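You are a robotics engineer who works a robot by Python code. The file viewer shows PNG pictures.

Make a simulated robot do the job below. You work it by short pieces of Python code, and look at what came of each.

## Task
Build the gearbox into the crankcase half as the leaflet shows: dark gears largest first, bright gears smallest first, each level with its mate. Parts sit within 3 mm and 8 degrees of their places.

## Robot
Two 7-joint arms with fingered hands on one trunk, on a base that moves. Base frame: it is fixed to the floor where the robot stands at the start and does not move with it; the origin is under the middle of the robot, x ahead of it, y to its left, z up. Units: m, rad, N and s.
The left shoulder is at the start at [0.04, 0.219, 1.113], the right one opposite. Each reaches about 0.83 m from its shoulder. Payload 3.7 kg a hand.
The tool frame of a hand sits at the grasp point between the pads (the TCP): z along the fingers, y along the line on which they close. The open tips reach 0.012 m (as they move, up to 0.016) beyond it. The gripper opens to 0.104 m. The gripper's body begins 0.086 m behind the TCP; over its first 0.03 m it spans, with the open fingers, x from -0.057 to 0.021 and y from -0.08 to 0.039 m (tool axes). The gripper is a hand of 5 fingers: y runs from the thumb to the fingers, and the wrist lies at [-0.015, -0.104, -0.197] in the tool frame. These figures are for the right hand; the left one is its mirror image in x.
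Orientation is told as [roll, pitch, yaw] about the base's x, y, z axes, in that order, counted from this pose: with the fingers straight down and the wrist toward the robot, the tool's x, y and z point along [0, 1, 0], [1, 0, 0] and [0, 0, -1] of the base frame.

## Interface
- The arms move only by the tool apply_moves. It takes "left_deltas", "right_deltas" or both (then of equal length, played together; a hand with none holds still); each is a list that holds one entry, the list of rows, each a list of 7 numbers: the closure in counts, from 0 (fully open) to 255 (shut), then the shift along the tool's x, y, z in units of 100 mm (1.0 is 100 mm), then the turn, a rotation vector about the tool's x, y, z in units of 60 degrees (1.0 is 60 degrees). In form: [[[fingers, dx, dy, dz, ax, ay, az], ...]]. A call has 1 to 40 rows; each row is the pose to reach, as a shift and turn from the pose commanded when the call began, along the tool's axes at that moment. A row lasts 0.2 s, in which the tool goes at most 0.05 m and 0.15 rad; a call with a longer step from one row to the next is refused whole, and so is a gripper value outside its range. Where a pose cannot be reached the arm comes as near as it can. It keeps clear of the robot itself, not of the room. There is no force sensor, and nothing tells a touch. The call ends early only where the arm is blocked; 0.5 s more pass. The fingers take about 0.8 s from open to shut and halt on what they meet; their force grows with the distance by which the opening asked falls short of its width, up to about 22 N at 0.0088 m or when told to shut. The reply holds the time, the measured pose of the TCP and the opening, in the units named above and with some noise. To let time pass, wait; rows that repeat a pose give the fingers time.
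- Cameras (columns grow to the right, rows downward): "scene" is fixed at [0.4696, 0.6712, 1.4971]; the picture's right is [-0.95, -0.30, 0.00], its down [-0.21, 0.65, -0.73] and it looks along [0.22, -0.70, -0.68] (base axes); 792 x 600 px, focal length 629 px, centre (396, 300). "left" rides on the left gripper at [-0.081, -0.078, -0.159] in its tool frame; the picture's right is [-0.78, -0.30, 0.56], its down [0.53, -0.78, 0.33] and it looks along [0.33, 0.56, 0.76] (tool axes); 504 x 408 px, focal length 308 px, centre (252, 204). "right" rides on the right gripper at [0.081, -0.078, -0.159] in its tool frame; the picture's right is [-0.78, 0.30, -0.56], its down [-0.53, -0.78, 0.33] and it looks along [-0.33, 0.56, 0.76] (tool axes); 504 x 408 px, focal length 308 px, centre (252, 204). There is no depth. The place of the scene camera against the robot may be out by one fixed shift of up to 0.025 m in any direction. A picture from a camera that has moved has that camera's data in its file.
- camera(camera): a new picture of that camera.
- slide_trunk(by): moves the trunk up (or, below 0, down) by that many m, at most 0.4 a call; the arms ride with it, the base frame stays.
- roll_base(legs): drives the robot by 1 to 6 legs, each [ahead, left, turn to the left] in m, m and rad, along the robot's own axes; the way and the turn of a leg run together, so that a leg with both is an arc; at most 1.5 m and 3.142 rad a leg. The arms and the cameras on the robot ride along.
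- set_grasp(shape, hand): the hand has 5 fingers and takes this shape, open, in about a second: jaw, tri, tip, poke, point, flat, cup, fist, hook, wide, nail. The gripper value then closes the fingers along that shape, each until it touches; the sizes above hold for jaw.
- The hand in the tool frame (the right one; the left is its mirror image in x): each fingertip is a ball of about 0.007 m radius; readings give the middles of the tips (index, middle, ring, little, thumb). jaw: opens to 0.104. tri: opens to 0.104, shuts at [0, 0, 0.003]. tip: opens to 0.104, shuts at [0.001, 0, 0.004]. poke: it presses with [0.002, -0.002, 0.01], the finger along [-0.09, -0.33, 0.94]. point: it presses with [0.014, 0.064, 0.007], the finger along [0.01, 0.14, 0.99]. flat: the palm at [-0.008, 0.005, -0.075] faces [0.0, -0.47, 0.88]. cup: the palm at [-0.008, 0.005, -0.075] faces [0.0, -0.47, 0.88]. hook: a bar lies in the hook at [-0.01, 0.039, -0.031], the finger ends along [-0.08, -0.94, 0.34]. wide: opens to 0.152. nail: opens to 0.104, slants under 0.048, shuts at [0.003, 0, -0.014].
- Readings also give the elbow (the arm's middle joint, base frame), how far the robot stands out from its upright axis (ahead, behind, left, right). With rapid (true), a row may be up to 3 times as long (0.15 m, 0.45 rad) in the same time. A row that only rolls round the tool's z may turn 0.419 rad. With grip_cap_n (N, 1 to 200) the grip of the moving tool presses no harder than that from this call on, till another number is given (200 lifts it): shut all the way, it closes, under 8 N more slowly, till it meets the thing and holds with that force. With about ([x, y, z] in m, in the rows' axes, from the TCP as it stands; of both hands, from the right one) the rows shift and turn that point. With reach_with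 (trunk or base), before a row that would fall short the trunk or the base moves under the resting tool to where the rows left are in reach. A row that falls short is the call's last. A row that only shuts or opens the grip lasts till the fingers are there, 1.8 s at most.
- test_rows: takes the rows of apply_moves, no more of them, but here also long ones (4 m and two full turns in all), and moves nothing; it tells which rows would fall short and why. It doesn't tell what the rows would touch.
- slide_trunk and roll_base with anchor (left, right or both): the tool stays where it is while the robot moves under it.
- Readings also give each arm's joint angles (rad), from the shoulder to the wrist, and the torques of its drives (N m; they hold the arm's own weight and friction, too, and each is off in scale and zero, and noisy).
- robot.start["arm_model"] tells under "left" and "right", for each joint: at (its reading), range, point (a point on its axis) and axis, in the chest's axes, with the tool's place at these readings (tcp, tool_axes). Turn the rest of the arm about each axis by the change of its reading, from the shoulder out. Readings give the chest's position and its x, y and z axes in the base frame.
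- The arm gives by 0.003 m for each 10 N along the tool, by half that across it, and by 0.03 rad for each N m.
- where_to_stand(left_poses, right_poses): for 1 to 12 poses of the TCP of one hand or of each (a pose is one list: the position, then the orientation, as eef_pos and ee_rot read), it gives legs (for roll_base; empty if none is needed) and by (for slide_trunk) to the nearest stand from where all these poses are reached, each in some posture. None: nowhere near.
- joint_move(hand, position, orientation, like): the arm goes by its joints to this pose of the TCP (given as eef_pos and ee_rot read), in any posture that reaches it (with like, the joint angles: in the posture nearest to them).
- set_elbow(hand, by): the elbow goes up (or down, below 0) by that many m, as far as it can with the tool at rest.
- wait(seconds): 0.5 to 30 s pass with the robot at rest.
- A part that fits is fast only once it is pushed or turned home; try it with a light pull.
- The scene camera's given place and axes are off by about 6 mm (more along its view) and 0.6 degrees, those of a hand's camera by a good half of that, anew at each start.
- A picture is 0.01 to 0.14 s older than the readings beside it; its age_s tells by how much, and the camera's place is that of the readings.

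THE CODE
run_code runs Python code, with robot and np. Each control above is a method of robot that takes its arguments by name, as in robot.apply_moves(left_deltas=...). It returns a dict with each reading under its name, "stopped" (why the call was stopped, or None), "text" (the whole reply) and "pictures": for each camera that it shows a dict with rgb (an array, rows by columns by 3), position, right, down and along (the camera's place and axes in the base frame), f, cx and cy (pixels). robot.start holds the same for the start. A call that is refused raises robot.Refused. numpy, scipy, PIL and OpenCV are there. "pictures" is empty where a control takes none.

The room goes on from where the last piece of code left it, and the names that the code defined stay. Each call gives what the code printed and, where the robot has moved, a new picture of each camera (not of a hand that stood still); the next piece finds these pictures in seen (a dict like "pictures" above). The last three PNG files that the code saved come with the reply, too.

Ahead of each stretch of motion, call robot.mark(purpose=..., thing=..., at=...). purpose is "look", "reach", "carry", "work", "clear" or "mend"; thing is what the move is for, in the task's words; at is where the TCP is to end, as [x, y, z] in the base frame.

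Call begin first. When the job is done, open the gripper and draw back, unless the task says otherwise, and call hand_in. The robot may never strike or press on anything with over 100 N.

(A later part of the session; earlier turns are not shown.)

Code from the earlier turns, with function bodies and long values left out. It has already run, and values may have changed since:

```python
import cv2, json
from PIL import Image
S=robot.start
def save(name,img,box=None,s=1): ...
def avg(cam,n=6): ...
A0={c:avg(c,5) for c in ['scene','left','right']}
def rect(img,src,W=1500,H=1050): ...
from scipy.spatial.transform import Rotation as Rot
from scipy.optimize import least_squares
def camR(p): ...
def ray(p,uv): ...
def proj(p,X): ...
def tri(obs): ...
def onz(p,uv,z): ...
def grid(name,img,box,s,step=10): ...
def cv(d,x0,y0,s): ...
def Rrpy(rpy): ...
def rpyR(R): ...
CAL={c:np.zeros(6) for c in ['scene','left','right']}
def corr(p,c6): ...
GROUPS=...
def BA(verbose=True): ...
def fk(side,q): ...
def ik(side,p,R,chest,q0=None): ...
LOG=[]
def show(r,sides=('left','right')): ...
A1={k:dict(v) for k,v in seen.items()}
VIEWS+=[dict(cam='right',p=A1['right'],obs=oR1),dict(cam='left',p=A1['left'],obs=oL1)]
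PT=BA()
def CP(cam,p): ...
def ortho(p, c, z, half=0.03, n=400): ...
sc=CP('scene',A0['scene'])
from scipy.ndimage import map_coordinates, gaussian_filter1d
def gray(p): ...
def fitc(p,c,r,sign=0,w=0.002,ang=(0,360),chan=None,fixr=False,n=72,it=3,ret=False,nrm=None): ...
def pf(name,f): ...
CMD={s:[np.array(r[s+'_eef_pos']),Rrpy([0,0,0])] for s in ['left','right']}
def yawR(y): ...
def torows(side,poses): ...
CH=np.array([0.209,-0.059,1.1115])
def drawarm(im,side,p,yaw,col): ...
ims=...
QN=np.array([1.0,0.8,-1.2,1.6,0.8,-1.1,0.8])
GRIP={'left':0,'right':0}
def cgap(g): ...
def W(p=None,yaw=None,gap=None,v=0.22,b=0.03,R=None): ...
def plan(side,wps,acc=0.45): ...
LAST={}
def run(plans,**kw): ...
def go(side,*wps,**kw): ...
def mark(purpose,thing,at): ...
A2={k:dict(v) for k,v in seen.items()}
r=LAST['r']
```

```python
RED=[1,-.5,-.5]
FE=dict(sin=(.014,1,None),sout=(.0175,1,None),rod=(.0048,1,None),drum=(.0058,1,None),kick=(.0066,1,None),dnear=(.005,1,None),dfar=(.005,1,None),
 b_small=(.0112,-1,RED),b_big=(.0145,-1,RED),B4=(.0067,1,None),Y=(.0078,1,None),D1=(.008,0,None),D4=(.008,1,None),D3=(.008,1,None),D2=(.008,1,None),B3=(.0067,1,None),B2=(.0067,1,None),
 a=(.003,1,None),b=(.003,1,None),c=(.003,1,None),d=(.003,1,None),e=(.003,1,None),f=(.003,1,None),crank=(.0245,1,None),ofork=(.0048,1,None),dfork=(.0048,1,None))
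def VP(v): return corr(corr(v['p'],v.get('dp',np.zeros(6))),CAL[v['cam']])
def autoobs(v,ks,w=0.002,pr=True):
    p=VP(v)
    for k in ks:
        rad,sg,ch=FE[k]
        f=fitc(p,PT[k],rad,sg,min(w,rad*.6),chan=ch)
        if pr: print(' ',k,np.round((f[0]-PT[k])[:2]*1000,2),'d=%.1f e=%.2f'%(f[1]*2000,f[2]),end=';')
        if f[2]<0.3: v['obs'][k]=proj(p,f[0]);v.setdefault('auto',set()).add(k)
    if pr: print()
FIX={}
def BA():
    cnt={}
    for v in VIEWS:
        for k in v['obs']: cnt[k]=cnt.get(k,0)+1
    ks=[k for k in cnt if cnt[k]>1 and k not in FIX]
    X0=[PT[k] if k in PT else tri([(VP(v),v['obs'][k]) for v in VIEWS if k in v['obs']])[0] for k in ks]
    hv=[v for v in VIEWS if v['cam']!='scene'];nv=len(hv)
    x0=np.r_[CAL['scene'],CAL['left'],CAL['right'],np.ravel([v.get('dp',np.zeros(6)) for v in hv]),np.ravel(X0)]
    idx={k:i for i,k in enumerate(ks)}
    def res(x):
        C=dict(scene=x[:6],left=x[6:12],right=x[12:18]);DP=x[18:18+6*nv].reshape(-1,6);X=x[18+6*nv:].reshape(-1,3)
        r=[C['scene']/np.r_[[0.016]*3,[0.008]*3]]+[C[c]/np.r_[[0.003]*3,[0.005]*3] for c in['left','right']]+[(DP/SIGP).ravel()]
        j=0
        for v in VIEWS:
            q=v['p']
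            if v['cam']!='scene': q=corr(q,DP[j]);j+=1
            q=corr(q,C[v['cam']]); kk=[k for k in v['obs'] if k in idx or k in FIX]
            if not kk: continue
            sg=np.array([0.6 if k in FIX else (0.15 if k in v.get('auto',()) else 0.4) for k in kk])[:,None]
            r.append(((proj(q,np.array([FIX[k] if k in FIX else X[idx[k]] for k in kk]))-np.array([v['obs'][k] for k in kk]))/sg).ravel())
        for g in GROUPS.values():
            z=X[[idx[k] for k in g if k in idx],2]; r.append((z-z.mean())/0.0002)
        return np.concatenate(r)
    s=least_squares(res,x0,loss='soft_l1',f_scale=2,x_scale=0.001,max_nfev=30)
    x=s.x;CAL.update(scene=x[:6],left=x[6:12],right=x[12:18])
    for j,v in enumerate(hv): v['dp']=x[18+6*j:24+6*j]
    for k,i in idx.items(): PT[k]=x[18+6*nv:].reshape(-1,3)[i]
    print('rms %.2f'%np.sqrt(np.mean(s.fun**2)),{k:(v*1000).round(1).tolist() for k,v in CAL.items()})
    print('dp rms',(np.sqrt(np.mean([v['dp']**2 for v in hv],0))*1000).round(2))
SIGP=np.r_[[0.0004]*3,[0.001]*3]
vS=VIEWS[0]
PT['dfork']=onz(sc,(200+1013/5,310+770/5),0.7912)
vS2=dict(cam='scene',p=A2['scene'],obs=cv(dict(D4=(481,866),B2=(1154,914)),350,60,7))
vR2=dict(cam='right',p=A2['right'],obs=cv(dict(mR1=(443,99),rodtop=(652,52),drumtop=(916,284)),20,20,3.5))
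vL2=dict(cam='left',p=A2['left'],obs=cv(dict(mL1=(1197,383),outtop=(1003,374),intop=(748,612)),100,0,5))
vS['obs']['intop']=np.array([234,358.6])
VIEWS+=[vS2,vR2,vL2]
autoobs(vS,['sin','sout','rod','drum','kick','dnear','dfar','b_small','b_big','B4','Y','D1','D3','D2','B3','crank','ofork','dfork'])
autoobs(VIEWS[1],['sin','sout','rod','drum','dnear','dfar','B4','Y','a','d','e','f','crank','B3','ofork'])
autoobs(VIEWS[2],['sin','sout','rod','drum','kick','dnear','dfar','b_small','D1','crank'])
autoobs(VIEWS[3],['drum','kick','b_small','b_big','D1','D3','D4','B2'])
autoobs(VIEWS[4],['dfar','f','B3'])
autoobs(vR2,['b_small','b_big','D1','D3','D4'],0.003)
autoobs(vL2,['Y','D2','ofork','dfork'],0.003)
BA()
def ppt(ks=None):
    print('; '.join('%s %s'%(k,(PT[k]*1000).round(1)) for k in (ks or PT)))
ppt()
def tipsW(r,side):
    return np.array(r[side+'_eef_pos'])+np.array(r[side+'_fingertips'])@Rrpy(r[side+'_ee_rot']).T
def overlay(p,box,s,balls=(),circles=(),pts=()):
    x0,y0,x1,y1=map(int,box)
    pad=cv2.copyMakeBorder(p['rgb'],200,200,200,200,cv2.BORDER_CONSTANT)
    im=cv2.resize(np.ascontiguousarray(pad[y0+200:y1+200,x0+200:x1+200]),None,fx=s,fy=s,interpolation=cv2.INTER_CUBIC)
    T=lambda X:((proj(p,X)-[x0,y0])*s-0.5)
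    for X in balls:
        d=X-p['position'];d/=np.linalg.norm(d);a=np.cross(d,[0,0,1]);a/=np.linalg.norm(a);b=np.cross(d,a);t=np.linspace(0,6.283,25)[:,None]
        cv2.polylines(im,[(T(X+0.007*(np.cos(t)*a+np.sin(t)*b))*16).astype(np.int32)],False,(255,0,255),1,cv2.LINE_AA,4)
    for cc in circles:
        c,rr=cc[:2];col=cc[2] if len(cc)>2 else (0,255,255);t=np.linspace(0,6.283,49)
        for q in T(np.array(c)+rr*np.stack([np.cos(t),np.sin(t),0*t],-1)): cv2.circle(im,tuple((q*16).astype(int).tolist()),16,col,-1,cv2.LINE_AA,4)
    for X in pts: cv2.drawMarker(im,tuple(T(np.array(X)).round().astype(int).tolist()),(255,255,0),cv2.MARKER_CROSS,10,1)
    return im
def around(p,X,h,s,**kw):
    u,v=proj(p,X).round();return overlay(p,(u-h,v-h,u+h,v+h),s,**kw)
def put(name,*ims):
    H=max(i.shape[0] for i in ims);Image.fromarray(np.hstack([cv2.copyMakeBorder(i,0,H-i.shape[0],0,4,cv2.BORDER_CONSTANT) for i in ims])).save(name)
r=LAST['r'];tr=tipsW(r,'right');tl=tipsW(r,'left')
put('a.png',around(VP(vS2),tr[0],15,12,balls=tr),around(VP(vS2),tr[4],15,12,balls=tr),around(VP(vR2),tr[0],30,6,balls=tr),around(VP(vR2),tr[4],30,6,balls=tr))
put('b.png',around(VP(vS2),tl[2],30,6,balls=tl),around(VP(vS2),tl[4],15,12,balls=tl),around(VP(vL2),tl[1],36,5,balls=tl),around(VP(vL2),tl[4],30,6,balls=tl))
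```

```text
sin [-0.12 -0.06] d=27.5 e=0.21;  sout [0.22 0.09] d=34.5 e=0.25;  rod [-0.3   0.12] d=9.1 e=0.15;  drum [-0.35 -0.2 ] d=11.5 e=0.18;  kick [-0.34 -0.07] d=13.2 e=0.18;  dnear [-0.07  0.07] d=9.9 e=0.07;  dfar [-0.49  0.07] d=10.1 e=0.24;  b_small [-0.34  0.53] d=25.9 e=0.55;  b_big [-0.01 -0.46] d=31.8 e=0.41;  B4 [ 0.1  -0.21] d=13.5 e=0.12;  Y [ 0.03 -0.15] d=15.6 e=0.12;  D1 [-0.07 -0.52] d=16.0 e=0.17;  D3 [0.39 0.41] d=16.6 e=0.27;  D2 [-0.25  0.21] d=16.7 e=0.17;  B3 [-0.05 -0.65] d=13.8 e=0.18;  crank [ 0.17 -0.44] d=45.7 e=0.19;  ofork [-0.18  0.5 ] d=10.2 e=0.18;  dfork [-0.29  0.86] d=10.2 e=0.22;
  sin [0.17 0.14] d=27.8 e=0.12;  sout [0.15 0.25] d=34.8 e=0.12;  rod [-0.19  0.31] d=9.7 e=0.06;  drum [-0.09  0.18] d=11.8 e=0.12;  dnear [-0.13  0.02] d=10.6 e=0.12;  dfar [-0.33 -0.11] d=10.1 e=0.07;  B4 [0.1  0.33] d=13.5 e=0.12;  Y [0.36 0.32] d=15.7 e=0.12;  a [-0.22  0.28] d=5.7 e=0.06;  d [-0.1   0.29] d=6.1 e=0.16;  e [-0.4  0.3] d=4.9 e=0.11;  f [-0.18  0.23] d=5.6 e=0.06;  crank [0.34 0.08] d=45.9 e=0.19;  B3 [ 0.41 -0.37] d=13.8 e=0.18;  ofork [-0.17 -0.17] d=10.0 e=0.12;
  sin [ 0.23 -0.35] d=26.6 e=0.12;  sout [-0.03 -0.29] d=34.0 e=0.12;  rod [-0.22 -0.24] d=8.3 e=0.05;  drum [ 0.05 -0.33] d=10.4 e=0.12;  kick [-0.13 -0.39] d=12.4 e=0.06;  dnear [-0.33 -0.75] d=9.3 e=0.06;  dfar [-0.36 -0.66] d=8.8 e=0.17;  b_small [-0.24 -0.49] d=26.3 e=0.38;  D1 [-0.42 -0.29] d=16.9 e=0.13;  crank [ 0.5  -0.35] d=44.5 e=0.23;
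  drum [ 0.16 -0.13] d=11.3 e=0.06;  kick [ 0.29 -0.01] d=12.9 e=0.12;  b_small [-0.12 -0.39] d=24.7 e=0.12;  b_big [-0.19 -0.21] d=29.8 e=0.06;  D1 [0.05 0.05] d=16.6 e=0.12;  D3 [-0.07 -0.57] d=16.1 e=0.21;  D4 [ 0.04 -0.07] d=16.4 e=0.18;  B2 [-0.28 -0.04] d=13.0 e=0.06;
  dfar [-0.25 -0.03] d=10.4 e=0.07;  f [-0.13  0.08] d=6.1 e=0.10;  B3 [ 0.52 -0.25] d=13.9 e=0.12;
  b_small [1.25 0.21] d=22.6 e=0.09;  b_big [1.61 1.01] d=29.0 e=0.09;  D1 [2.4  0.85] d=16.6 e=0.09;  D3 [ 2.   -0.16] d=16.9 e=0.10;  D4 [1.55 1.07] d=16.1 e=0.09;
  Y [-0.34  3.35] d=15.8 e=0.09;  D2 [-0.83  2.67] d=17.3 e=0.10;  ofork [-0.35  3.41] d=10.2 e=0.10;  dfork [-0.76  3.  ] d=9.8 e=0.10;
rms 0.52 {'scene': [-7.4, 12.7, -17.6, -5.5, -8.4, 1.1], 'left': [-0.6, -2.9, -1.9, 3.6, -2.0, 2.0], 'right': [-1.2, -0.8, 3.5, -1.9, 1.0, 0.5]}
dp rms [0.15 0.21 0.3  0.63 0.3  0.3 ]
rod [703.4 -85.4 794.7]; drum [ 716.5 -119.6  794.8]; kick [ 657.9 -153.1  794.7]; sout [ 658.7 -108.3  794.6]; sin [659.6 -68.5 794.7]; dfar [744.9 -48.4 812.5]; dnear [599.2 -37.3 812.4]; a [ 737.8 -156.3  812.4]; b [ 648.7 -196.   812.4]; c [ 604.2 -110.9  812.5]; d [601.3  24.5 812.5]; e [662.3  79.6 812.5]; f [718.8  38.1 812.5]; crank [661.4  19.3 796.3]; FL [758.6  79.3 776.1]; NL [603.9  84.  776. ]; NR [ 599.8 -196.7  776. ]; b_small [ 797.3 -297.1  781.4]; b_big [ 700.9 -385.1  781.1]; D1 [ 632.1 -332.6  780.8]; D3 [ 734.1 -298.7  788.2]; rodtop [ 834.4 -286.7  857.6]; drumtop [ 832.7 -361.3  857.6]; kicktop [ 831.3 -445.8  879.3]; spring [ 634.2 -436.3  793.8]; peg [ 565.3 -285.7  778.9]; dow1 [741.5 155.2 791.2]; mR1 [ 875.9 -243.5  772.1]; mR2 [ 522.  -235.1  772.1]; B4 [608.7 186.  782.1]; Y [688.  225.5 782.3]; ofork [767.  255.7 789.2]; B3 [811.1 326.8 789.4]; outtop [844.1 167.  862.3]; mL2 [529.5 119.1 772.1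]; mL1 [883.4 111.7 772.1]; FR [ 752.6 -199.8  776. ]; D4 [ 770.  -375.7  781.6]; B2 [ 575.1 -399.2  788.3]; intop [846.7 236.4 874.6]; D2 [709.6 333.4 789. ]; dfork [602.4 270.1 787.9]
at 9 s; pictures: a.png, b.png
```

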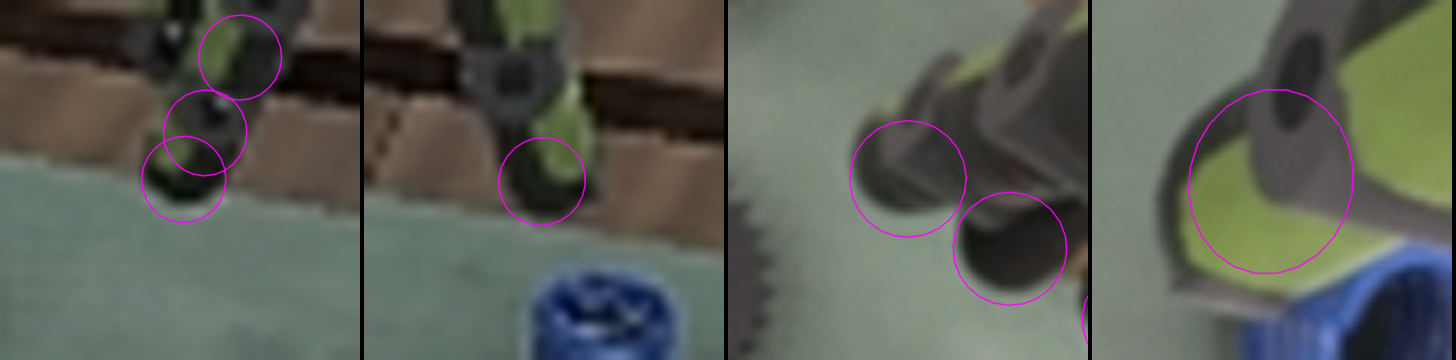

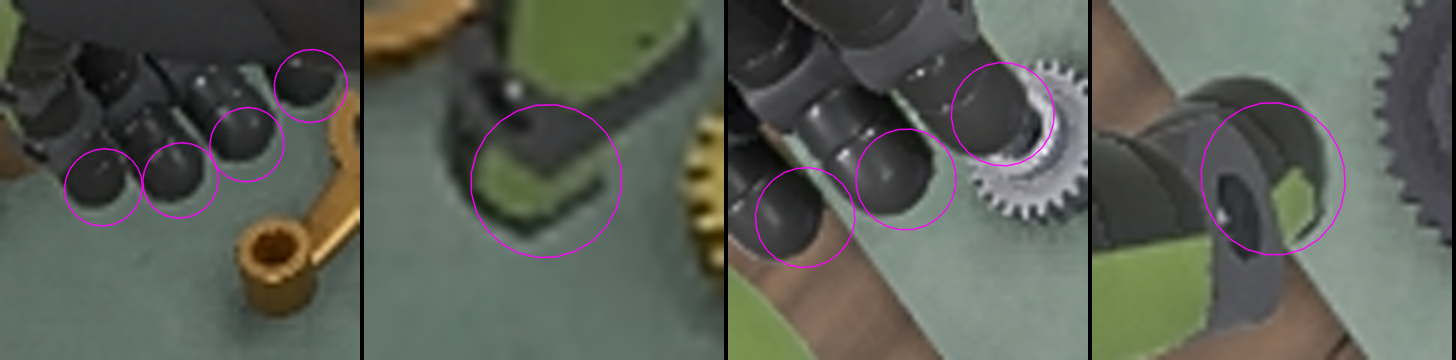

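```python
GROUPS['flat']=['B4','Y','D1','D4'];GROUPS['hub']=['D2','D3','B2','B3']
BA();ppt(['b_big','b_small','mR1','D1','D3','sout'])
MT={'left':[],'right':[]}
def addmount(side,p,r):
    R=Rrpy(r[side+'_ee_rot']);MT[side].append((R.T@(p['position']-np.array(r[side+'_eef_pos'])),R.T@camR(p)))
for A,rr in [(A0,S),(A1,LOG[0]),(A2,LAST['r'])]:
    for s in MT: addmount(s,A[s],rr)
def tcp_from(side,p):
    t=np.mean([m[0] for m in MT[side]],0);Rm=Rot.from_matrix([m[1] for m in MT[side]]).mean().as_matrix()
    R=Rot.from_matrix(camR(p)).as_matrix()@Rm.T
    return p['position']-R@t,R
def snap(side,add=True):
    p=robot.camera(camera=side)['pictures'][side]
    if add: addmount(side,p,LAST['r'])
    t,R=tcp_from(side,p)
    print(side,'tcp(cam)',(t*1000).round(2),'-cmd',((t-CMD[side][0])*1000).round(2),'rot',np.degrees(rpyR(R)).round(2))
    return dict(cam=side,p=p,obs={},t=t,R=R,r=LAST['r'])
def scene(): return dict(cam='scene',p=robot.camera(camera='scene')['pictures']['scene'],obs={})
b=PT['b_big'];tg=np.array([b[0]-0.0007,b[1]+0.0025,0.786])
mark('reach','large bearing',tg)
go('right',W(tg+[0,0,0.02],gap=0.048,v=0.08),W(tg,v=0.05))
v=snap('right');s_=scene();tr=tipsW(LAST['r'],'right')
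put('a.png',around(VP(v),b,70,6,balls=tr,circles=[(b,.0172)]),around(VP(s_),b,30,12,balls=tr))
```

```text
rms 0.52 {'scene': [-8.0, 13.5, -17.5, -4.5, -7.9, 0.3], 'left': [-0.7, -2.9, -1.5, 4.1, -0.7, 1.1], 'right': [-0.8, -0.9, 3.6, -2.2, 1.4, -0.2]}
dp rms [0.18 0.23 0.31 0.68 0.33 0.24]
b_big [ 701.1 -385.6  781.4]; b_small [ 797.6 -297.6  781.5]; mR1 [ 876.3 -244.   772. ]; D1 [ 632.3 -333.1  781.4]; D3 [ 734.4 -299.2  788.4]; sout [ 659.  -108.8  794.5]
right t 11.0 rows 6 pos [ 701.  -381.5  785.1] err [ 0.6  1.6 -0.9] rot [ 0.1  0.3 -0.3] gap 0.0457 q [ 0.82  1.17 -1.07  1.89  0.78 -0.98  0.84]
   tips [[6.5, 29.1, 4.2], [-11.0, 30.3, 4.1], [-26.6, 31.4, -0.5], [-42.3, 34.5, -11.9], [0.8, -28.6, 3.2]]
right tcp(cam) [ 701.86 -382.31  785.16] -cmd [ 1.45  0.77 -0.84] rot [ 0.04  0.27 -0.21]
at 11 s; pictures: scene, right, a.png
```

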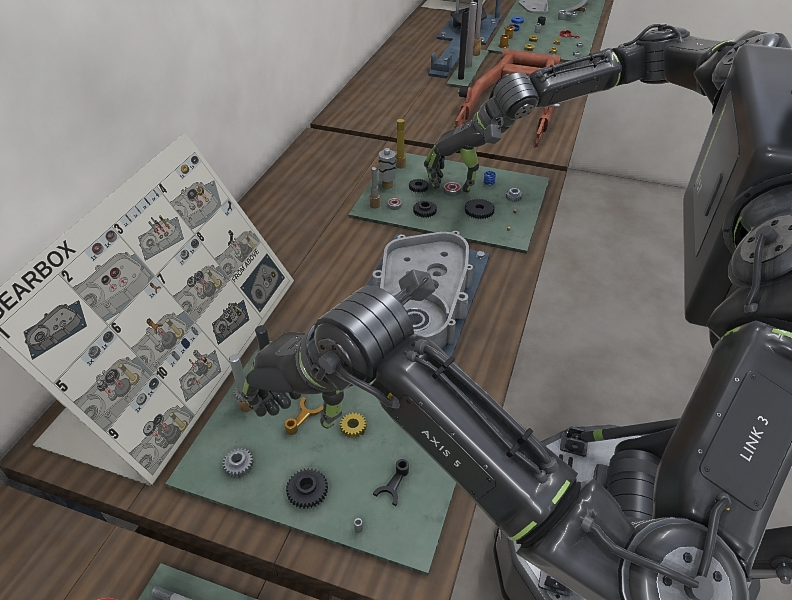

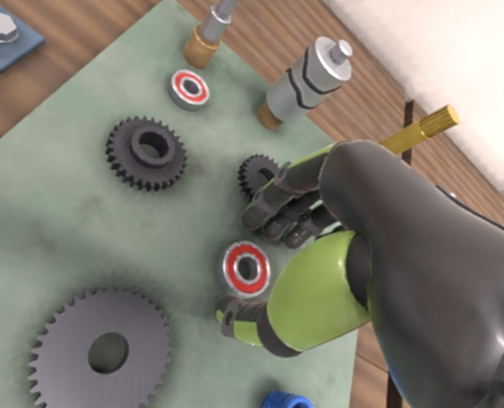

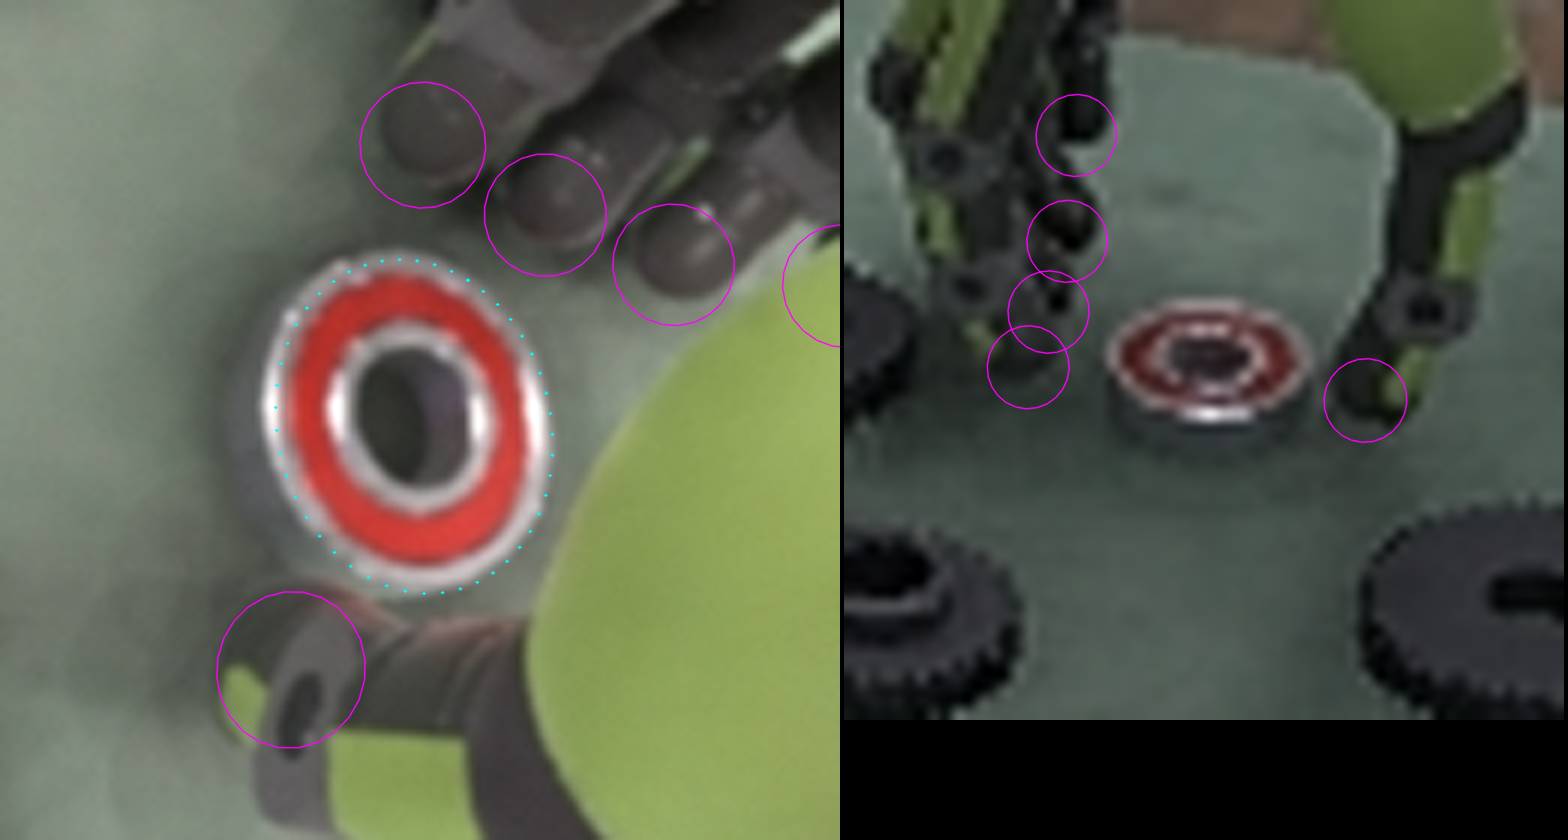

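```python
vR3=v;VIEWS.append(v)
FE['b_big']=(.0145,-1,RED)
autoobs(v,['b_small','b_big','D1','D3'],0.0025)
grid('a.png',v['p']['rgb'],(170,0,470,180),5)
BA();ppt(['b_big','b_small','mR1','D1','D3','sout'])
p=VP(v)
pf('outer',fitc(p,PT['b_big'],.0175,-1,.001));pf('bore',fitc(p,PT['b_big'],.0075,1,.001));pf('small outer',fitc(p,PT['b_small'],.014,-1,.001));pf('small bore',fitc(p,PT['b_small'],.006,1,.001))
def ortho2(p,c,z,half,n,rings=()):
    im=ortho(p,c,z,half,n)
    for rr in rings:
        for t in np.linspace(0,6.283,60): cv2.circle(im,(int((n/2+rr*np.cos(t)/half*n/2-.5)*16),int((n/2+rr*np.sin(t)/half*n/2-.5)*16)),12,(0,255,255),-1,cv2.LINE_AA,4)
    return im
put('b.png',*[ortho2(p,PT['b_big'],PT['b_big'][2]-dz,.025,500,[.0175]) for dz in (0,0.009,0.011)])
```

```text
b_small [-0.35  0.96] d=22.8 e=0.08;  b_big [0.2  0.97] d=29.6 e=0.08;  D1 [0.24 0.73] d=16.7 e=0.04;  D3 [-0.26  0.76] d=16.9 e=0.09;
rms 0.52 {'scene': [-7.9, 13.7, -17.9, -4.6, -8.0, -0.1], 'left': [-0.7, -2.6, -1.4, 4.2, -0.7, 0.7], 'right': [-0.3, -0.5, 3.7, -1.7, 0.7, -0.1]}
dp rms [0.23 0.19 0.3  0.7  0.41 0.39]
b_big [ 701.1 -385.7  781.4]; b_small [ 797.7 -297.6  781.3]; mR1 [ 876.4 -244.   771.7]; D1 [ 632.3 -333.3  781. ]; D3 [ 734.4 -299.3  788. ]; sout [ 658.9 -108.9  794.2]
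outer [ 701.18 -385.54  781.36] d=35.12 e=0.16
bore [ 701.19 -385.86  781.36] d=14.71 e=0.13
small outer [ 797.51 -297.56  781.3 ] d=28.16 e=0.16
small bore [ 797.61 -297.56  781.3 ] d=11.36 e=0.12
at 11 s; pictures: a.png, b.png
```

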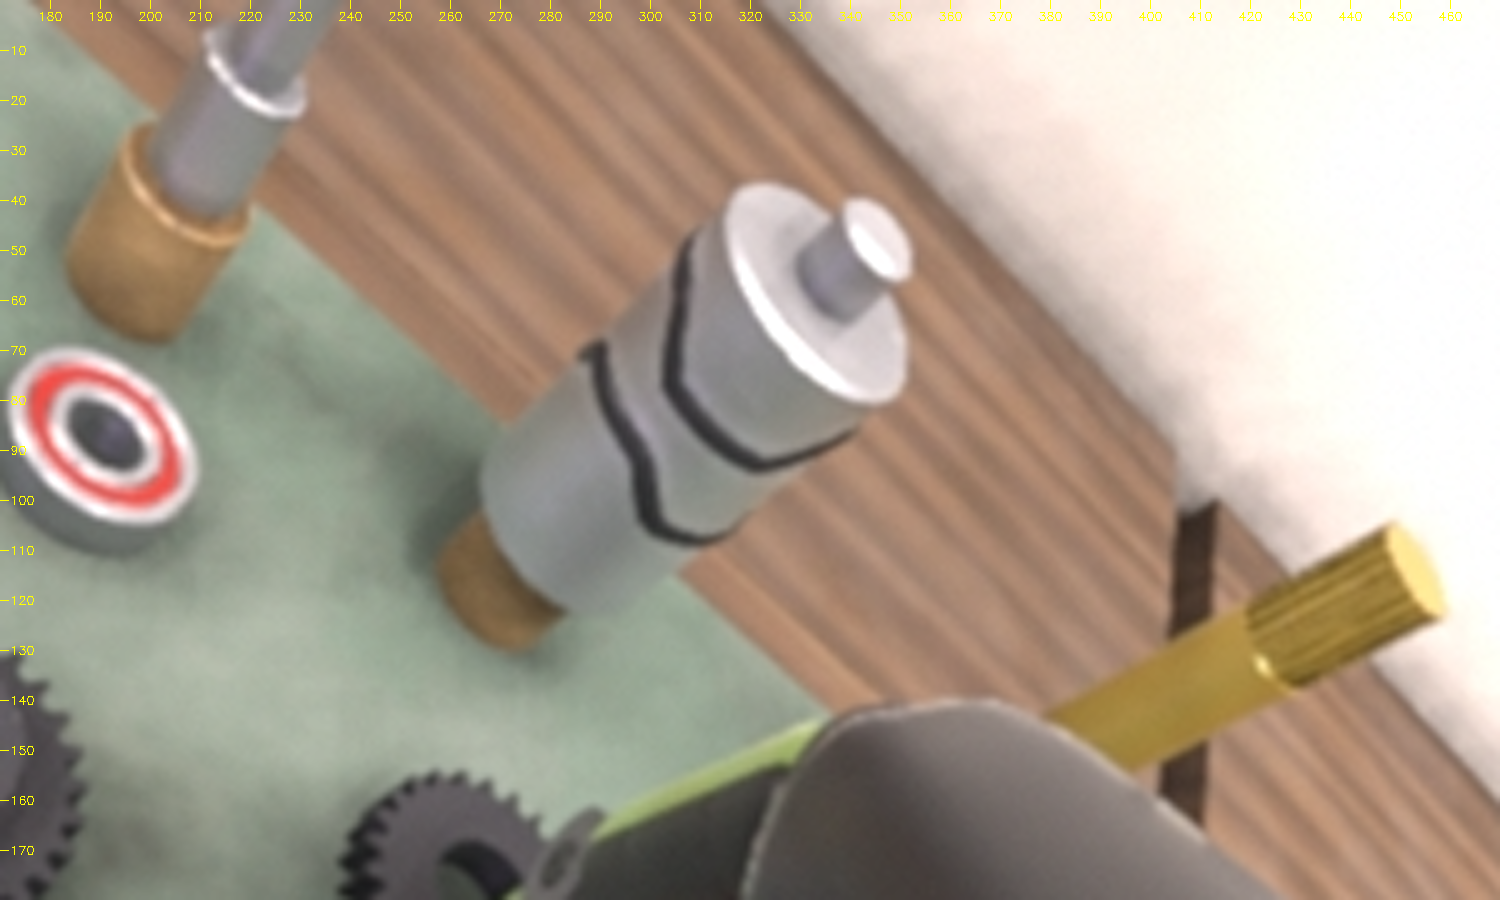

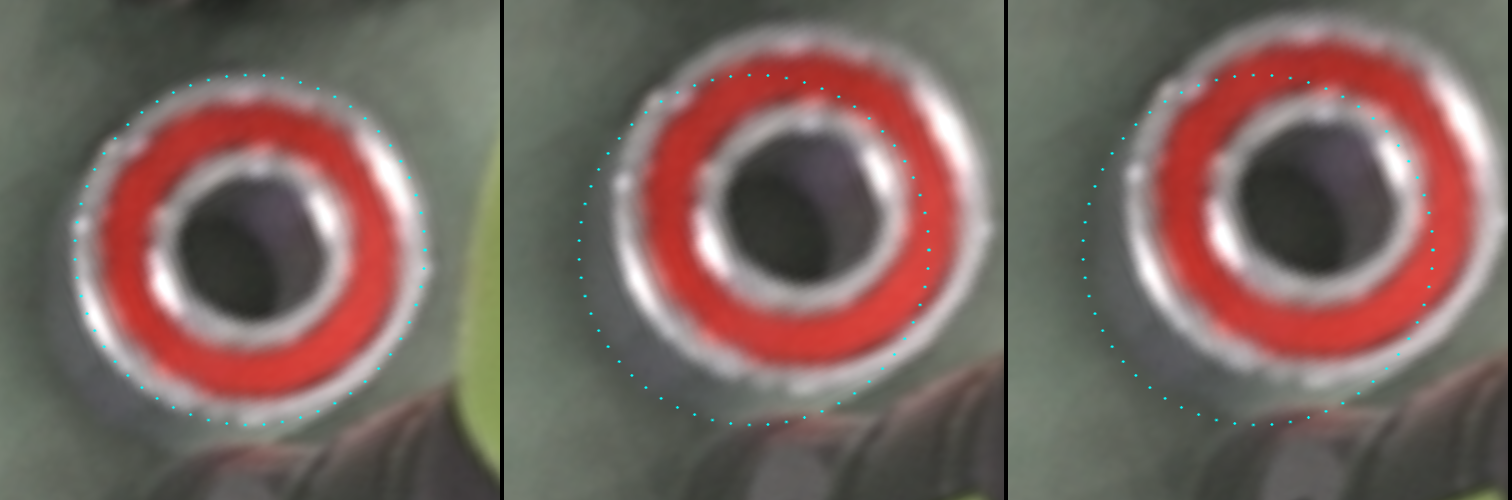

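```python
def rel(side,d): return CMD[side][0]+np.array(d)
go('right',W(rel('right',[-0.0012,-0.0011,-0.003]),v=0.02))
v=snap('right');s_=scene();tr=tipsW(LAST['r'],'right');b=PT['b_big']
print(LAST['r']['right_joint torques'],LOG[-2]['right_joint torques'])
pf('bearing',fitc(VP(v),b,.0148,-1,.001,chan=RED))
put('a.png',around(VP(v),b,70,6,balls=tr,circles=[(b,.0175)]),around(VP(s_),b,30,12,balls=tr))
```

```text
right t 12.3 rows 1 pos [ 700.4 -382.8  781.8] err [ 1.2  1.4 -1.2] rot [ 0.1  0.3 -0.3] gap 0.0488 q [ 0.81  1.17 -1.07  1.88  0.77 -0.97  0.84]
   tips [[5.9, 31.6, 3.7], [-11.0, 30.3, 4.1], [-26.6, 31.4, -0.5], [-42.3, 34.5, -11.9], [0.2, -31.9, 3.5]]
right tcp(cam) [ 700.75 -383.2   781.43] -cmd [ 1.54  0.98 -1.57] rot [ 0.07  0.2  -0.28]
[9.46, 6.86, 6.31, 1.74, -0.4, 0.68, 0.0] [9.54, 6.15, 6.06, 2.05, -0.59, 0.68, 0.1]
bearing [ 700.58 -383.64  781.36] d=29.22 e=0.08
at 12 s; pictures: scene, right, a.png
```

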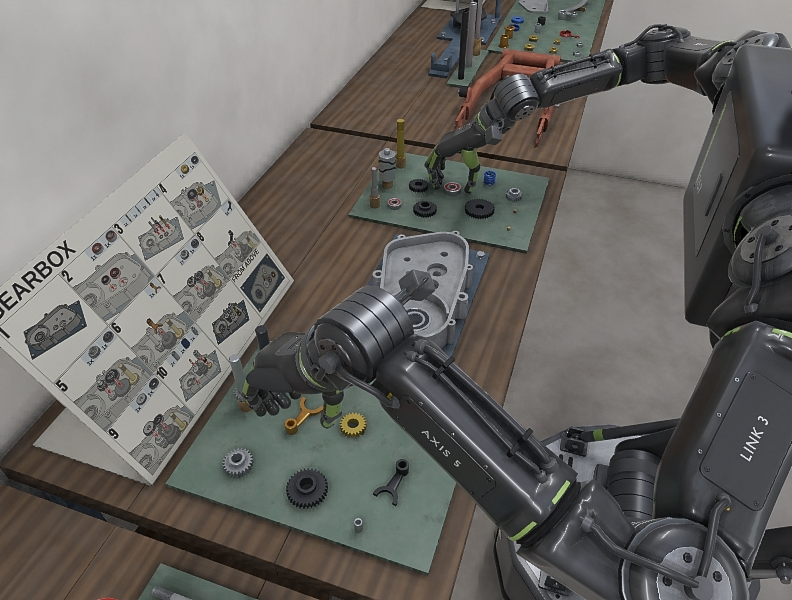

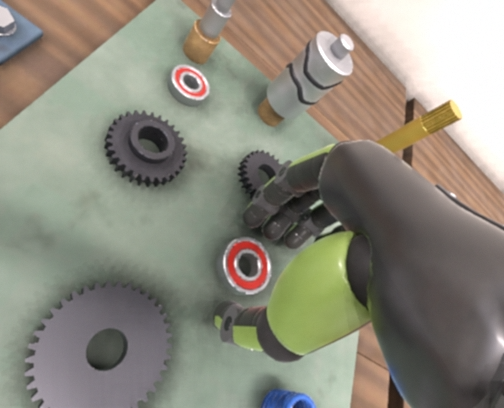

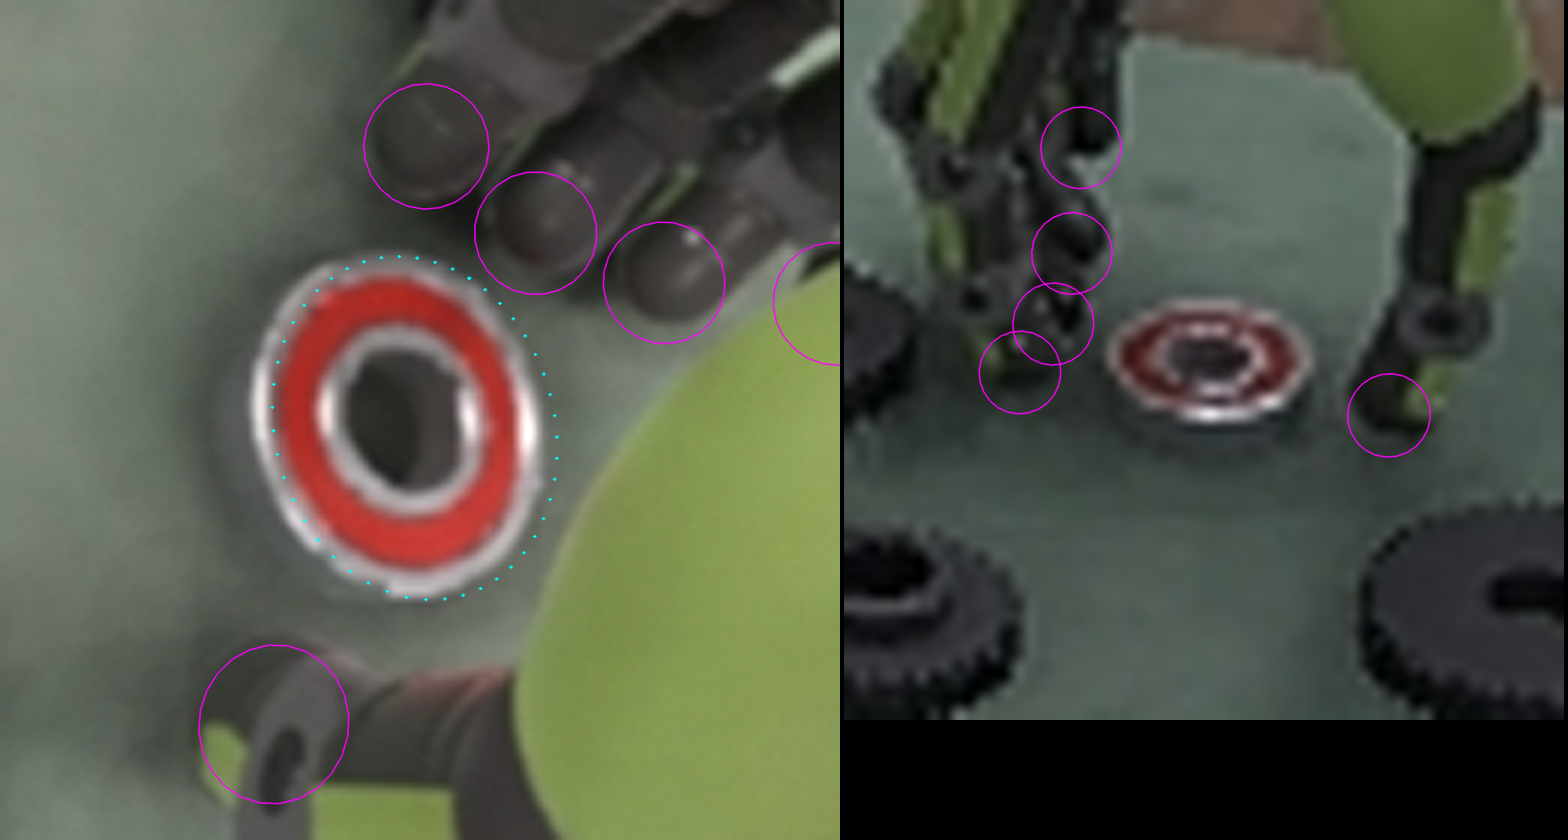

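```python
for nm,p in [('snap',v['p']),('seen',seen['right']),('new',robot.camera(camera='right')['pictures']['right'])]:
    print(nm,p['position'],p['along'],p['age_s'],np.abs(p['rgb'].astype(int)-v['p']['rgb']).mean())
    vv=dict(cam='right',p=p,obs={});autoobs(vv,['b_small','b_big','D1','D3'],0.0025)
print(vR3['dp']*1000,vR3['p']['age_s'])
```

```text
snap [ 0.624  -0.3012  0.9419] [ 0.5517 -0.3355 -0.7635] 0.046 0.0
  b_small [-1.21  1.21] d=22.6 e=0.08;  b_big [-0.56  2.01] d=29.2 e=0.08;  D1 [0.07 1.59] d=16.7 e=0.01;  D3 [-0.78  1.36] d=16.8 e=0.15;
seen [ 0.624  -0.3012  0.9419] [ 0.5517 -0.3355 -0.7635] 0.046 10.947885867309887
  b_small [-1.28  1.21] d=22.7 e=0.09;  b_big [-0.56  1.98] d=29.2 e=0.08;  D1 [0.07 1.59] d=16.7 e=0.01;  D3 [-0.76  1.37] d=16.8 e=0.15;
new [ 0.624  -0.3012  0.9419] [ 0.5517 -0.3355 -0.7635] 0.046 5.849470575267144
  b_small [-1.23  1.21] d=22.6 e=0.08;  b_big [-0.57  2.02] d=29.2 e=0.08;  D1 [0.07 1.6 ] d=16.7 e=0.01;  D3 [-0.78  1.39] d=16.7 e=0.15;
[ 0.33218729  0.14692486 -0.14735517 -0.47760509  0.51161359  0.69639403] 0.029
at 12 s; pictures: none, as the robot has not moved
```

```python
SIGP=np.r_[[0.0006]*3,[0.002]*3]
def reg(v,ks,w=0.0025,pr=True,sig=0.15):
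    """register a picture on known features"""
    for it in range(2):
        autoobs(v,ks,w if it==0 else 0.0012,pr=False)
        kk=[k for k in ks if k in v['obs']]
        X=np.array([PT[k] for k in kk]);U=np.array([v['obs'][k] for k in kk])
        f=lambda d:np.r_[d/SIGP,((proj(corr(corr(v['p'],d),CAL[v['cam']]),X)-U)/sig).ravel()]
        s=least_squares(f,np.zeros(6),loss='soft_l1',f_scale=2,x_scale=0.001);v['dp']=s.x
    v['t2'],v['R2']=tcp_from(v['cam'],corr(v['p'],v['dp']))
    if pr: print('reg',kk,'res px',(s.fun[6:]*sig).round(2),'\n  tcp',(v['t2']*1000).round(2),'-cmd',((v['t2']-CMD[v['cam']][0])*1000).round(2),np.degrees(rpyR(v['R2'])).round(2))
reg(v,['b_small','b_big','D1','D3']);VIEWS.append(v)
go('right',W(rel('right',[0,0,-0.002]),v=0.01))
v=snap('right');s_=scene();tr=tipsW(LAST['r'],'right');reg(v,['b_small','b_big','D1','D3']);VIEWS.append(v)
print(LAST['r']['right_joint torques'])
put('a.png',around(VP(v),b,70,6,balls=tr,circles=[(b,.0175)]),around(VP(s_),b,30,12,balls=tr))
```

```text
reg ['b_small', 'b_big', 'D1', 'D3'] res px [-0.08 -0.05  0.01 -0.04 -0.03  0.04  0.14  0.04] 
  tcp [ 700.67 -384.55  782.72] -cmd [ 1.46 -0.36 -0.28] [-0.    0.17 -0.27]
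right t 13.0 rows 2 pos [ 698.9 -385.9  781. ] err [-0.3 -1.7  0. ] rot [ 0.1  0.3 -0.3] gap 0.0488 q [ 0.8   1.17 -1.08  1.88  0.77 -0.96  0.84]
   tips [[5.9, 31.6, 3.7], [-11.0, 30.3, 4.1], [-26.6, 31.4, -0.5], [-42.3, 34.5, -11.9], [0.2, -31.9, 3.5]]
right tcp(cam) [ 699.38 -384.83  780.13] -cmd [ 0.17 -0.65 -0.87] rot [ 0.14  0.25 -0.26]
reg ['b_small', 'b_big', 'D1', 'D3'] res px [-0.03  0.08  0.05 -0.03 -0.02  0.03  0.03 -0.1 ] 
  tcp [ 699.58 -385.28  781.21] -cmd [ 0.37 -1.09  0.21] [ 0.07  0.25 -0.28]
[9.59, 6.95, 6.2, 2.15, -0.54, 0.71, 0.08]
at 13 s; pictures: scene, a.png
```

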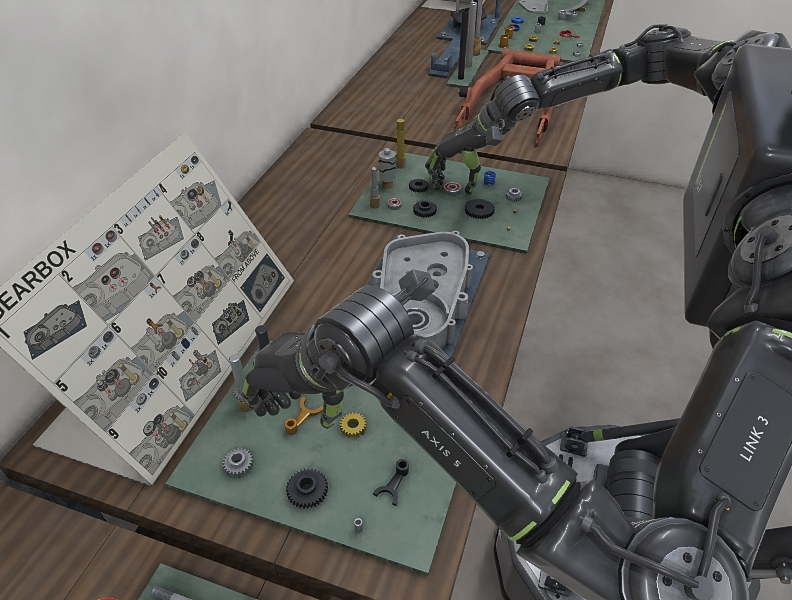

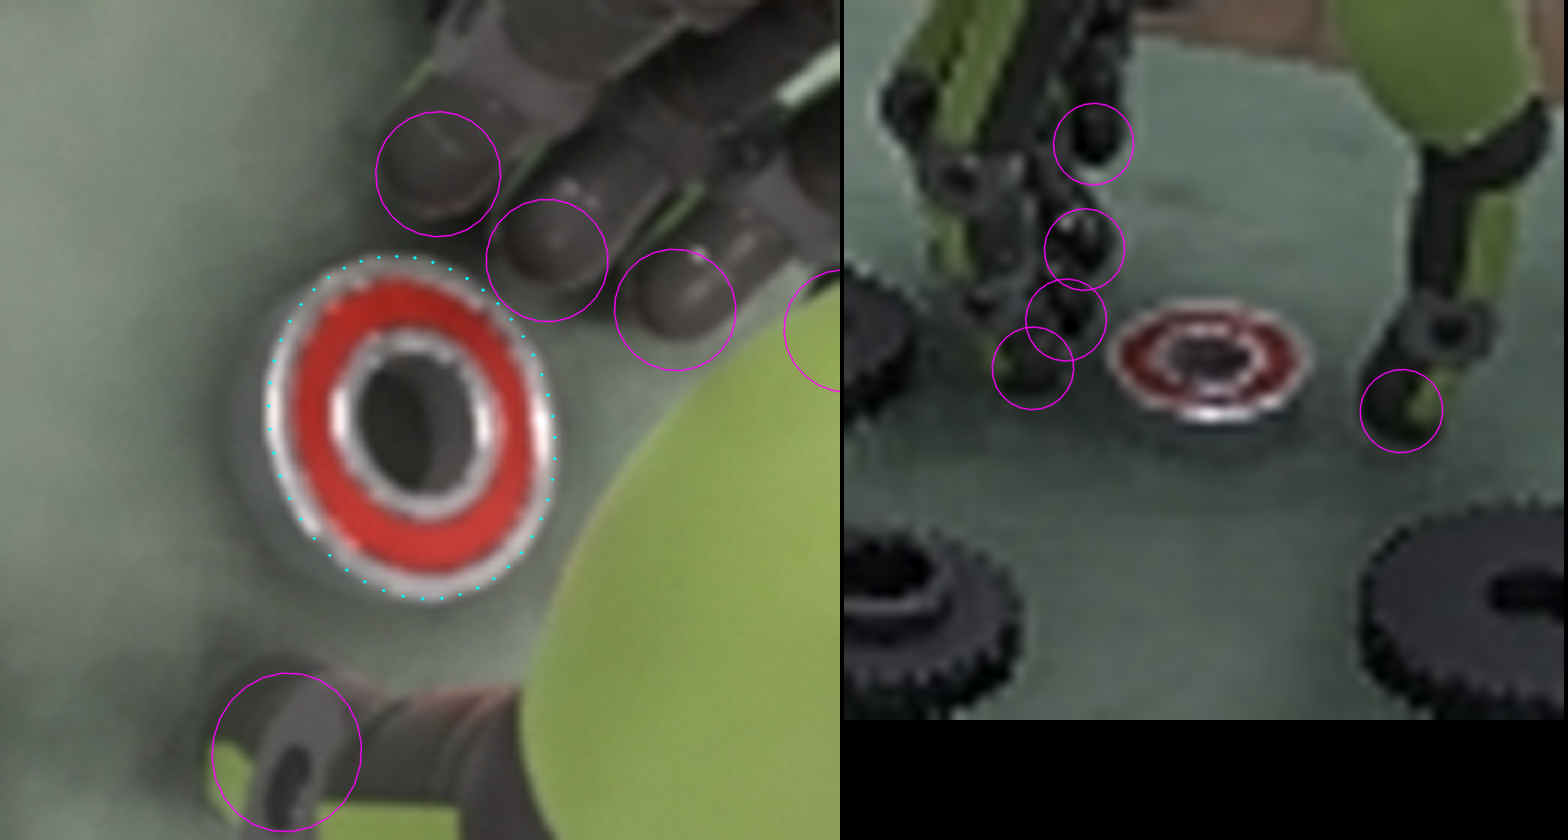

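```python
def hold(side,gap,n=3,p=None):
    c0=GRIP[side];c1=cgap(gap);p0=CMD[side][0];p1=p0 if p is None else np.array(p)
    return [(p0+(p1-p0)*min(1,(i+1)/max(1,n-1)),CMD[side][1],c0+(c1-c0)*(i+1)/n) for i in range(n)]
pl=hold('right',0.028,4,rel('right',[0.0006,0.0016,0]));run({'right':pl+[pl[-1]]})
v=snap('right');s_=scene();tr=tipsW(LAST['r'],'right');reg(v,['b_small','D1','D3'])
print(LAST['r']['right_joint torques'])
f=fitc(VP(v),b,.0147,-1,.002,chan=RED);pf('bearing',f)
put('a.png',around(VP(v),b,70,6,balls=tr,circles=[(b,.0175)]),around(VP(s_),b,30,12,balls=tr))
```

```text
right t 15.0 rows 5 pos [ 701.9 -381.1  785. ] err [2.1 1.5 4. ] rot [ 0.1  0.  -0.3] gap 0.0286 q [ 0.81  1.17 -1.07  1.89  0.77 -0.97  0.84]
   tips [[5.6, 19.3, 3.0], [-11.1, 22.7, 3.5], [-26.2, 18.4, -0.4], [-42.6, 19.5, -11.8], [1.6, -15.1, 0.9]]
right tcp(cam) [ 701.89 -381.47  785.23] -cmd [2.08 1.12 4.23] rot [ 0.1   0.03 -0.32]
reg ['b_small', 'D1', 'D3'] res px [ 0.01  0.01  0.04  0.01 -0.04  0.01] 
  tcp [ 701.22 -382.7   785.06] -cmd [ 1.41 -0.11  4.06] [-0.    0.1  -0.29]
[7.12, 6.59, 3.71, 0.85, -0.04, -0.16, -0.11]
bearing [ 703.77 -388.61  781.36] d=30.53 e=0.19
at 15 s; pictures: scene, right, a.png
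```

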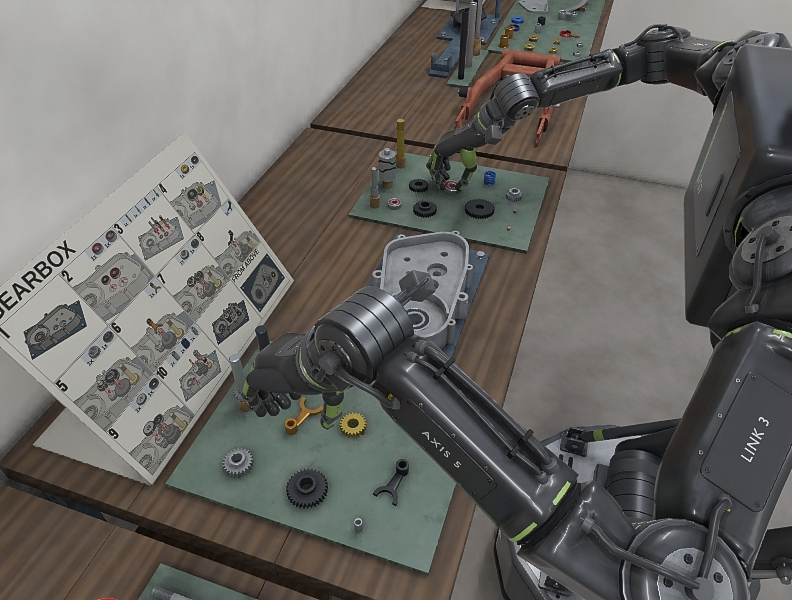

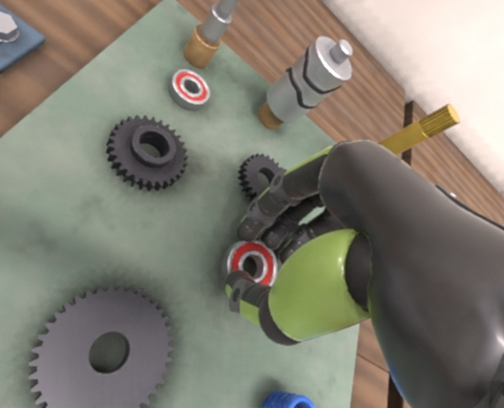

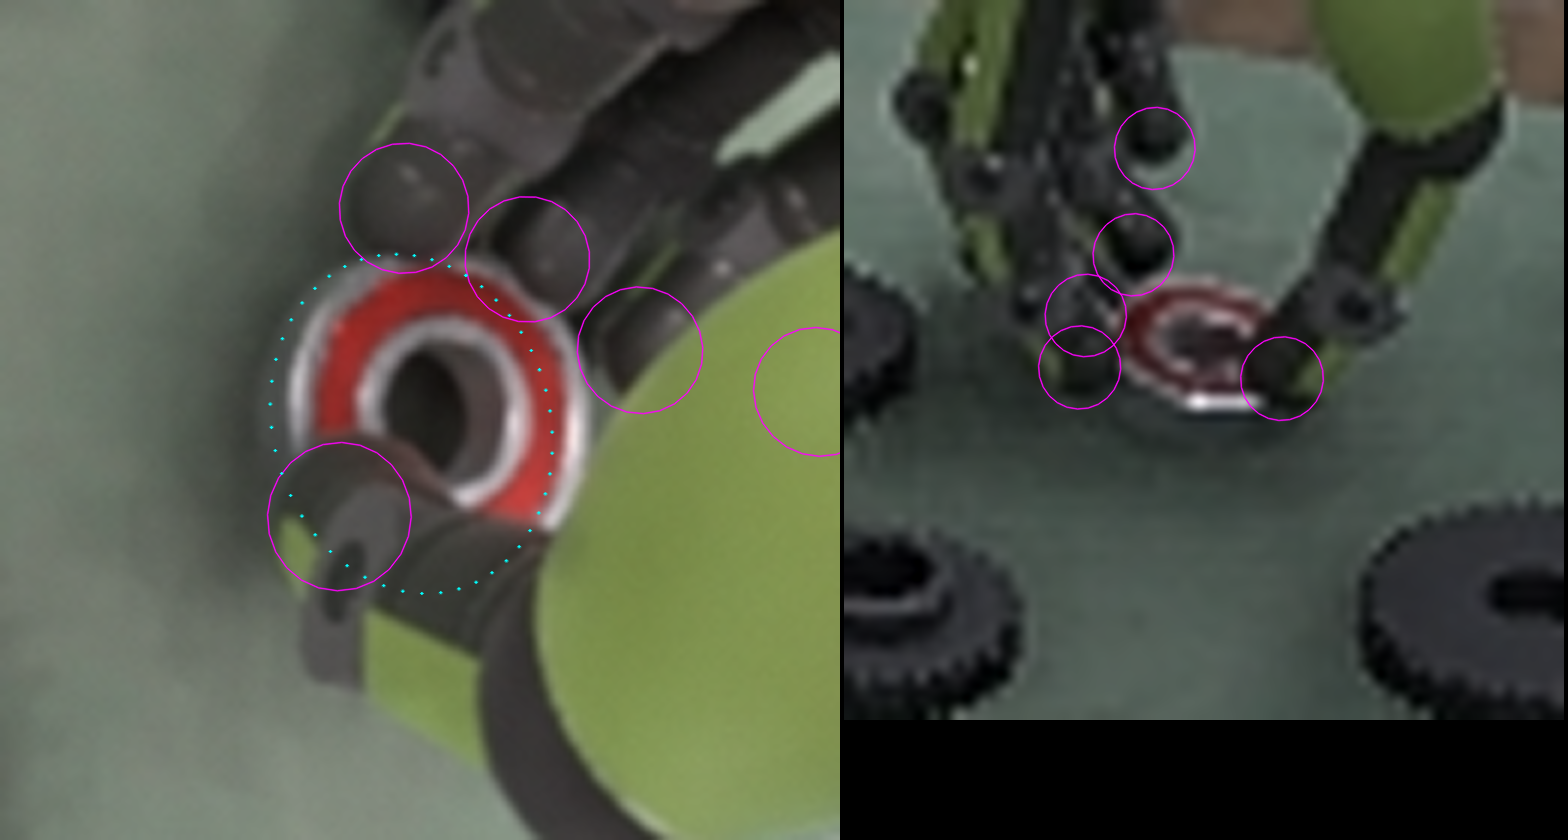

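```python
def circ3(x,r,dz,th):
    R=Rot.from_rotvec([x[3],x[4],0]).as_matrix()
    return x[:3]+np.stack([r*np.cos(th),r*np.sin(th),dz+0*th],-1)@R.T
def fit3(x0,specs,prior=None,ws=(4,2.5,1.5,1.5),pr=True):
    """specs: (cam, r, dz, sign, chan, angle ranges). x = centre + tilt"""
    x=np.array(x0,float);x00=x.copy();prior=np.r_[.01,.01,.01,.5,.5] if prior is None else np.array(prior)
    for w in ws:
        D=[]
        for p,r,dz,sg,ch,ang in specs:
            im=gray(p) if ch is None else p['rgb'].astype(np.float32)@np.array(ch,np.float32)
            th=np.concatenate([np.radians(np.arange(a,b,5.)) for a,b in ([ang] if np.ndim(ang)==1 else ang)])
            U=proj(p,circ3(x,r,dz,th));T=proj(p,circ3(x,r,dz,th+.01))-U;N=np.stack([T[:,1],-T[:,0]],-1);N/=np.linalg.norm(N,axis=1)[:,None]
            N*=np.sign(((proj(p,circ3(x,r*1.01,dz,th))-U)*N).sum(1))[:,None]
            ww=w if p['f']<400 else max(w*0.45,1.0)
            t=np.linspace(-ww,ww,41);Q=U[:,None]+N[:,None]*t[None,:,None]-0.5
            I=map_coordinates(im,[Q[...,1],Q[...,0]],order=3,mode='nearest');G=gaussian_filter1d(I,1.5,axis=1,order=1,mode='nearest')
            G=np.abs(G) if sg==0 else G*sg;j=G.argmax(1);g=G.max(1);ok=(j>0)&(j<40)&(g>0.4*np.median(g))
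            D.append((p,r,dz,th[ok],N[ok],(U+N*t[j][:,None])[ok]))
        f=lambda y:np.concatenate([((proj(p,circ3(y,r,dz,th))-E)*N).sum(1) for p,r,dz,th,N,E in D]+[(y-x00)/prior*0.6])
        s=least_squares(f,x,loss='soft_l1',f_scale=0.25,x_scale=[.001]*3+[.02]*2);x=s.x
    if pr: print('c',(x[:3]*1000).round(2),'tilt deg',np.degrees(x[3:]).round(1),'med px %.2f'%np.median(np.abs(s.fun[:-5])))
    return x
pp=VP(VIEWS[-1]);pf('red out',fitc(pp,b,.0147,-1,.001,chan=RED));pf('red in',fitc(pp,b,.0105,1,.001,chan=RED))
x=fit3(np.r_[.702,-.386,.784,0,-.1],[(VP(v),.0147,0,-1,RED,(-100,100)),(VP(v),.0103,0,1,RED,(-100,100)),(VP(s_),.0147,0,-1,RED,(-110,110)),(VP(s_),.0103,0,1,RED,(-110,110))])
th=np.linspace(0,6.283,25)
def ov2(p,X,h,s,P,balls=()):
    im=around(p,X,h,s,balls=balls);u=proj(p,X).round()
    for q in (proj(p,P)-(u-h))*s-.5: cv2.circle(im,tuple((q*16).astype(int).tolist()),20,(0,255,255),-1,cv2.LINE_AA,4)
    return im
Pp=np.vstack([circ3(x,.0175,0,th),circ3(x,.0175,-.01,th)])
put('a.png',ov2(VP(v),b,60,6,Pp,tr),ov2(VP(s_),b,24,16,Pp,tr))
put('b.png',around(VP(s_),b+[0,0,.04],50,12))
```

```text
red out [ 701.1  -385.63  781.36] d=29.57 e=0.08
red in [ 701.17 -385.68  781.36] d=20.48 e=0.08
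c [ 702.08 -387.09  783.86] tilt deg [-2.7 -9.7] med px 0.24
at 15 s; pictures: a.png, b.png
```

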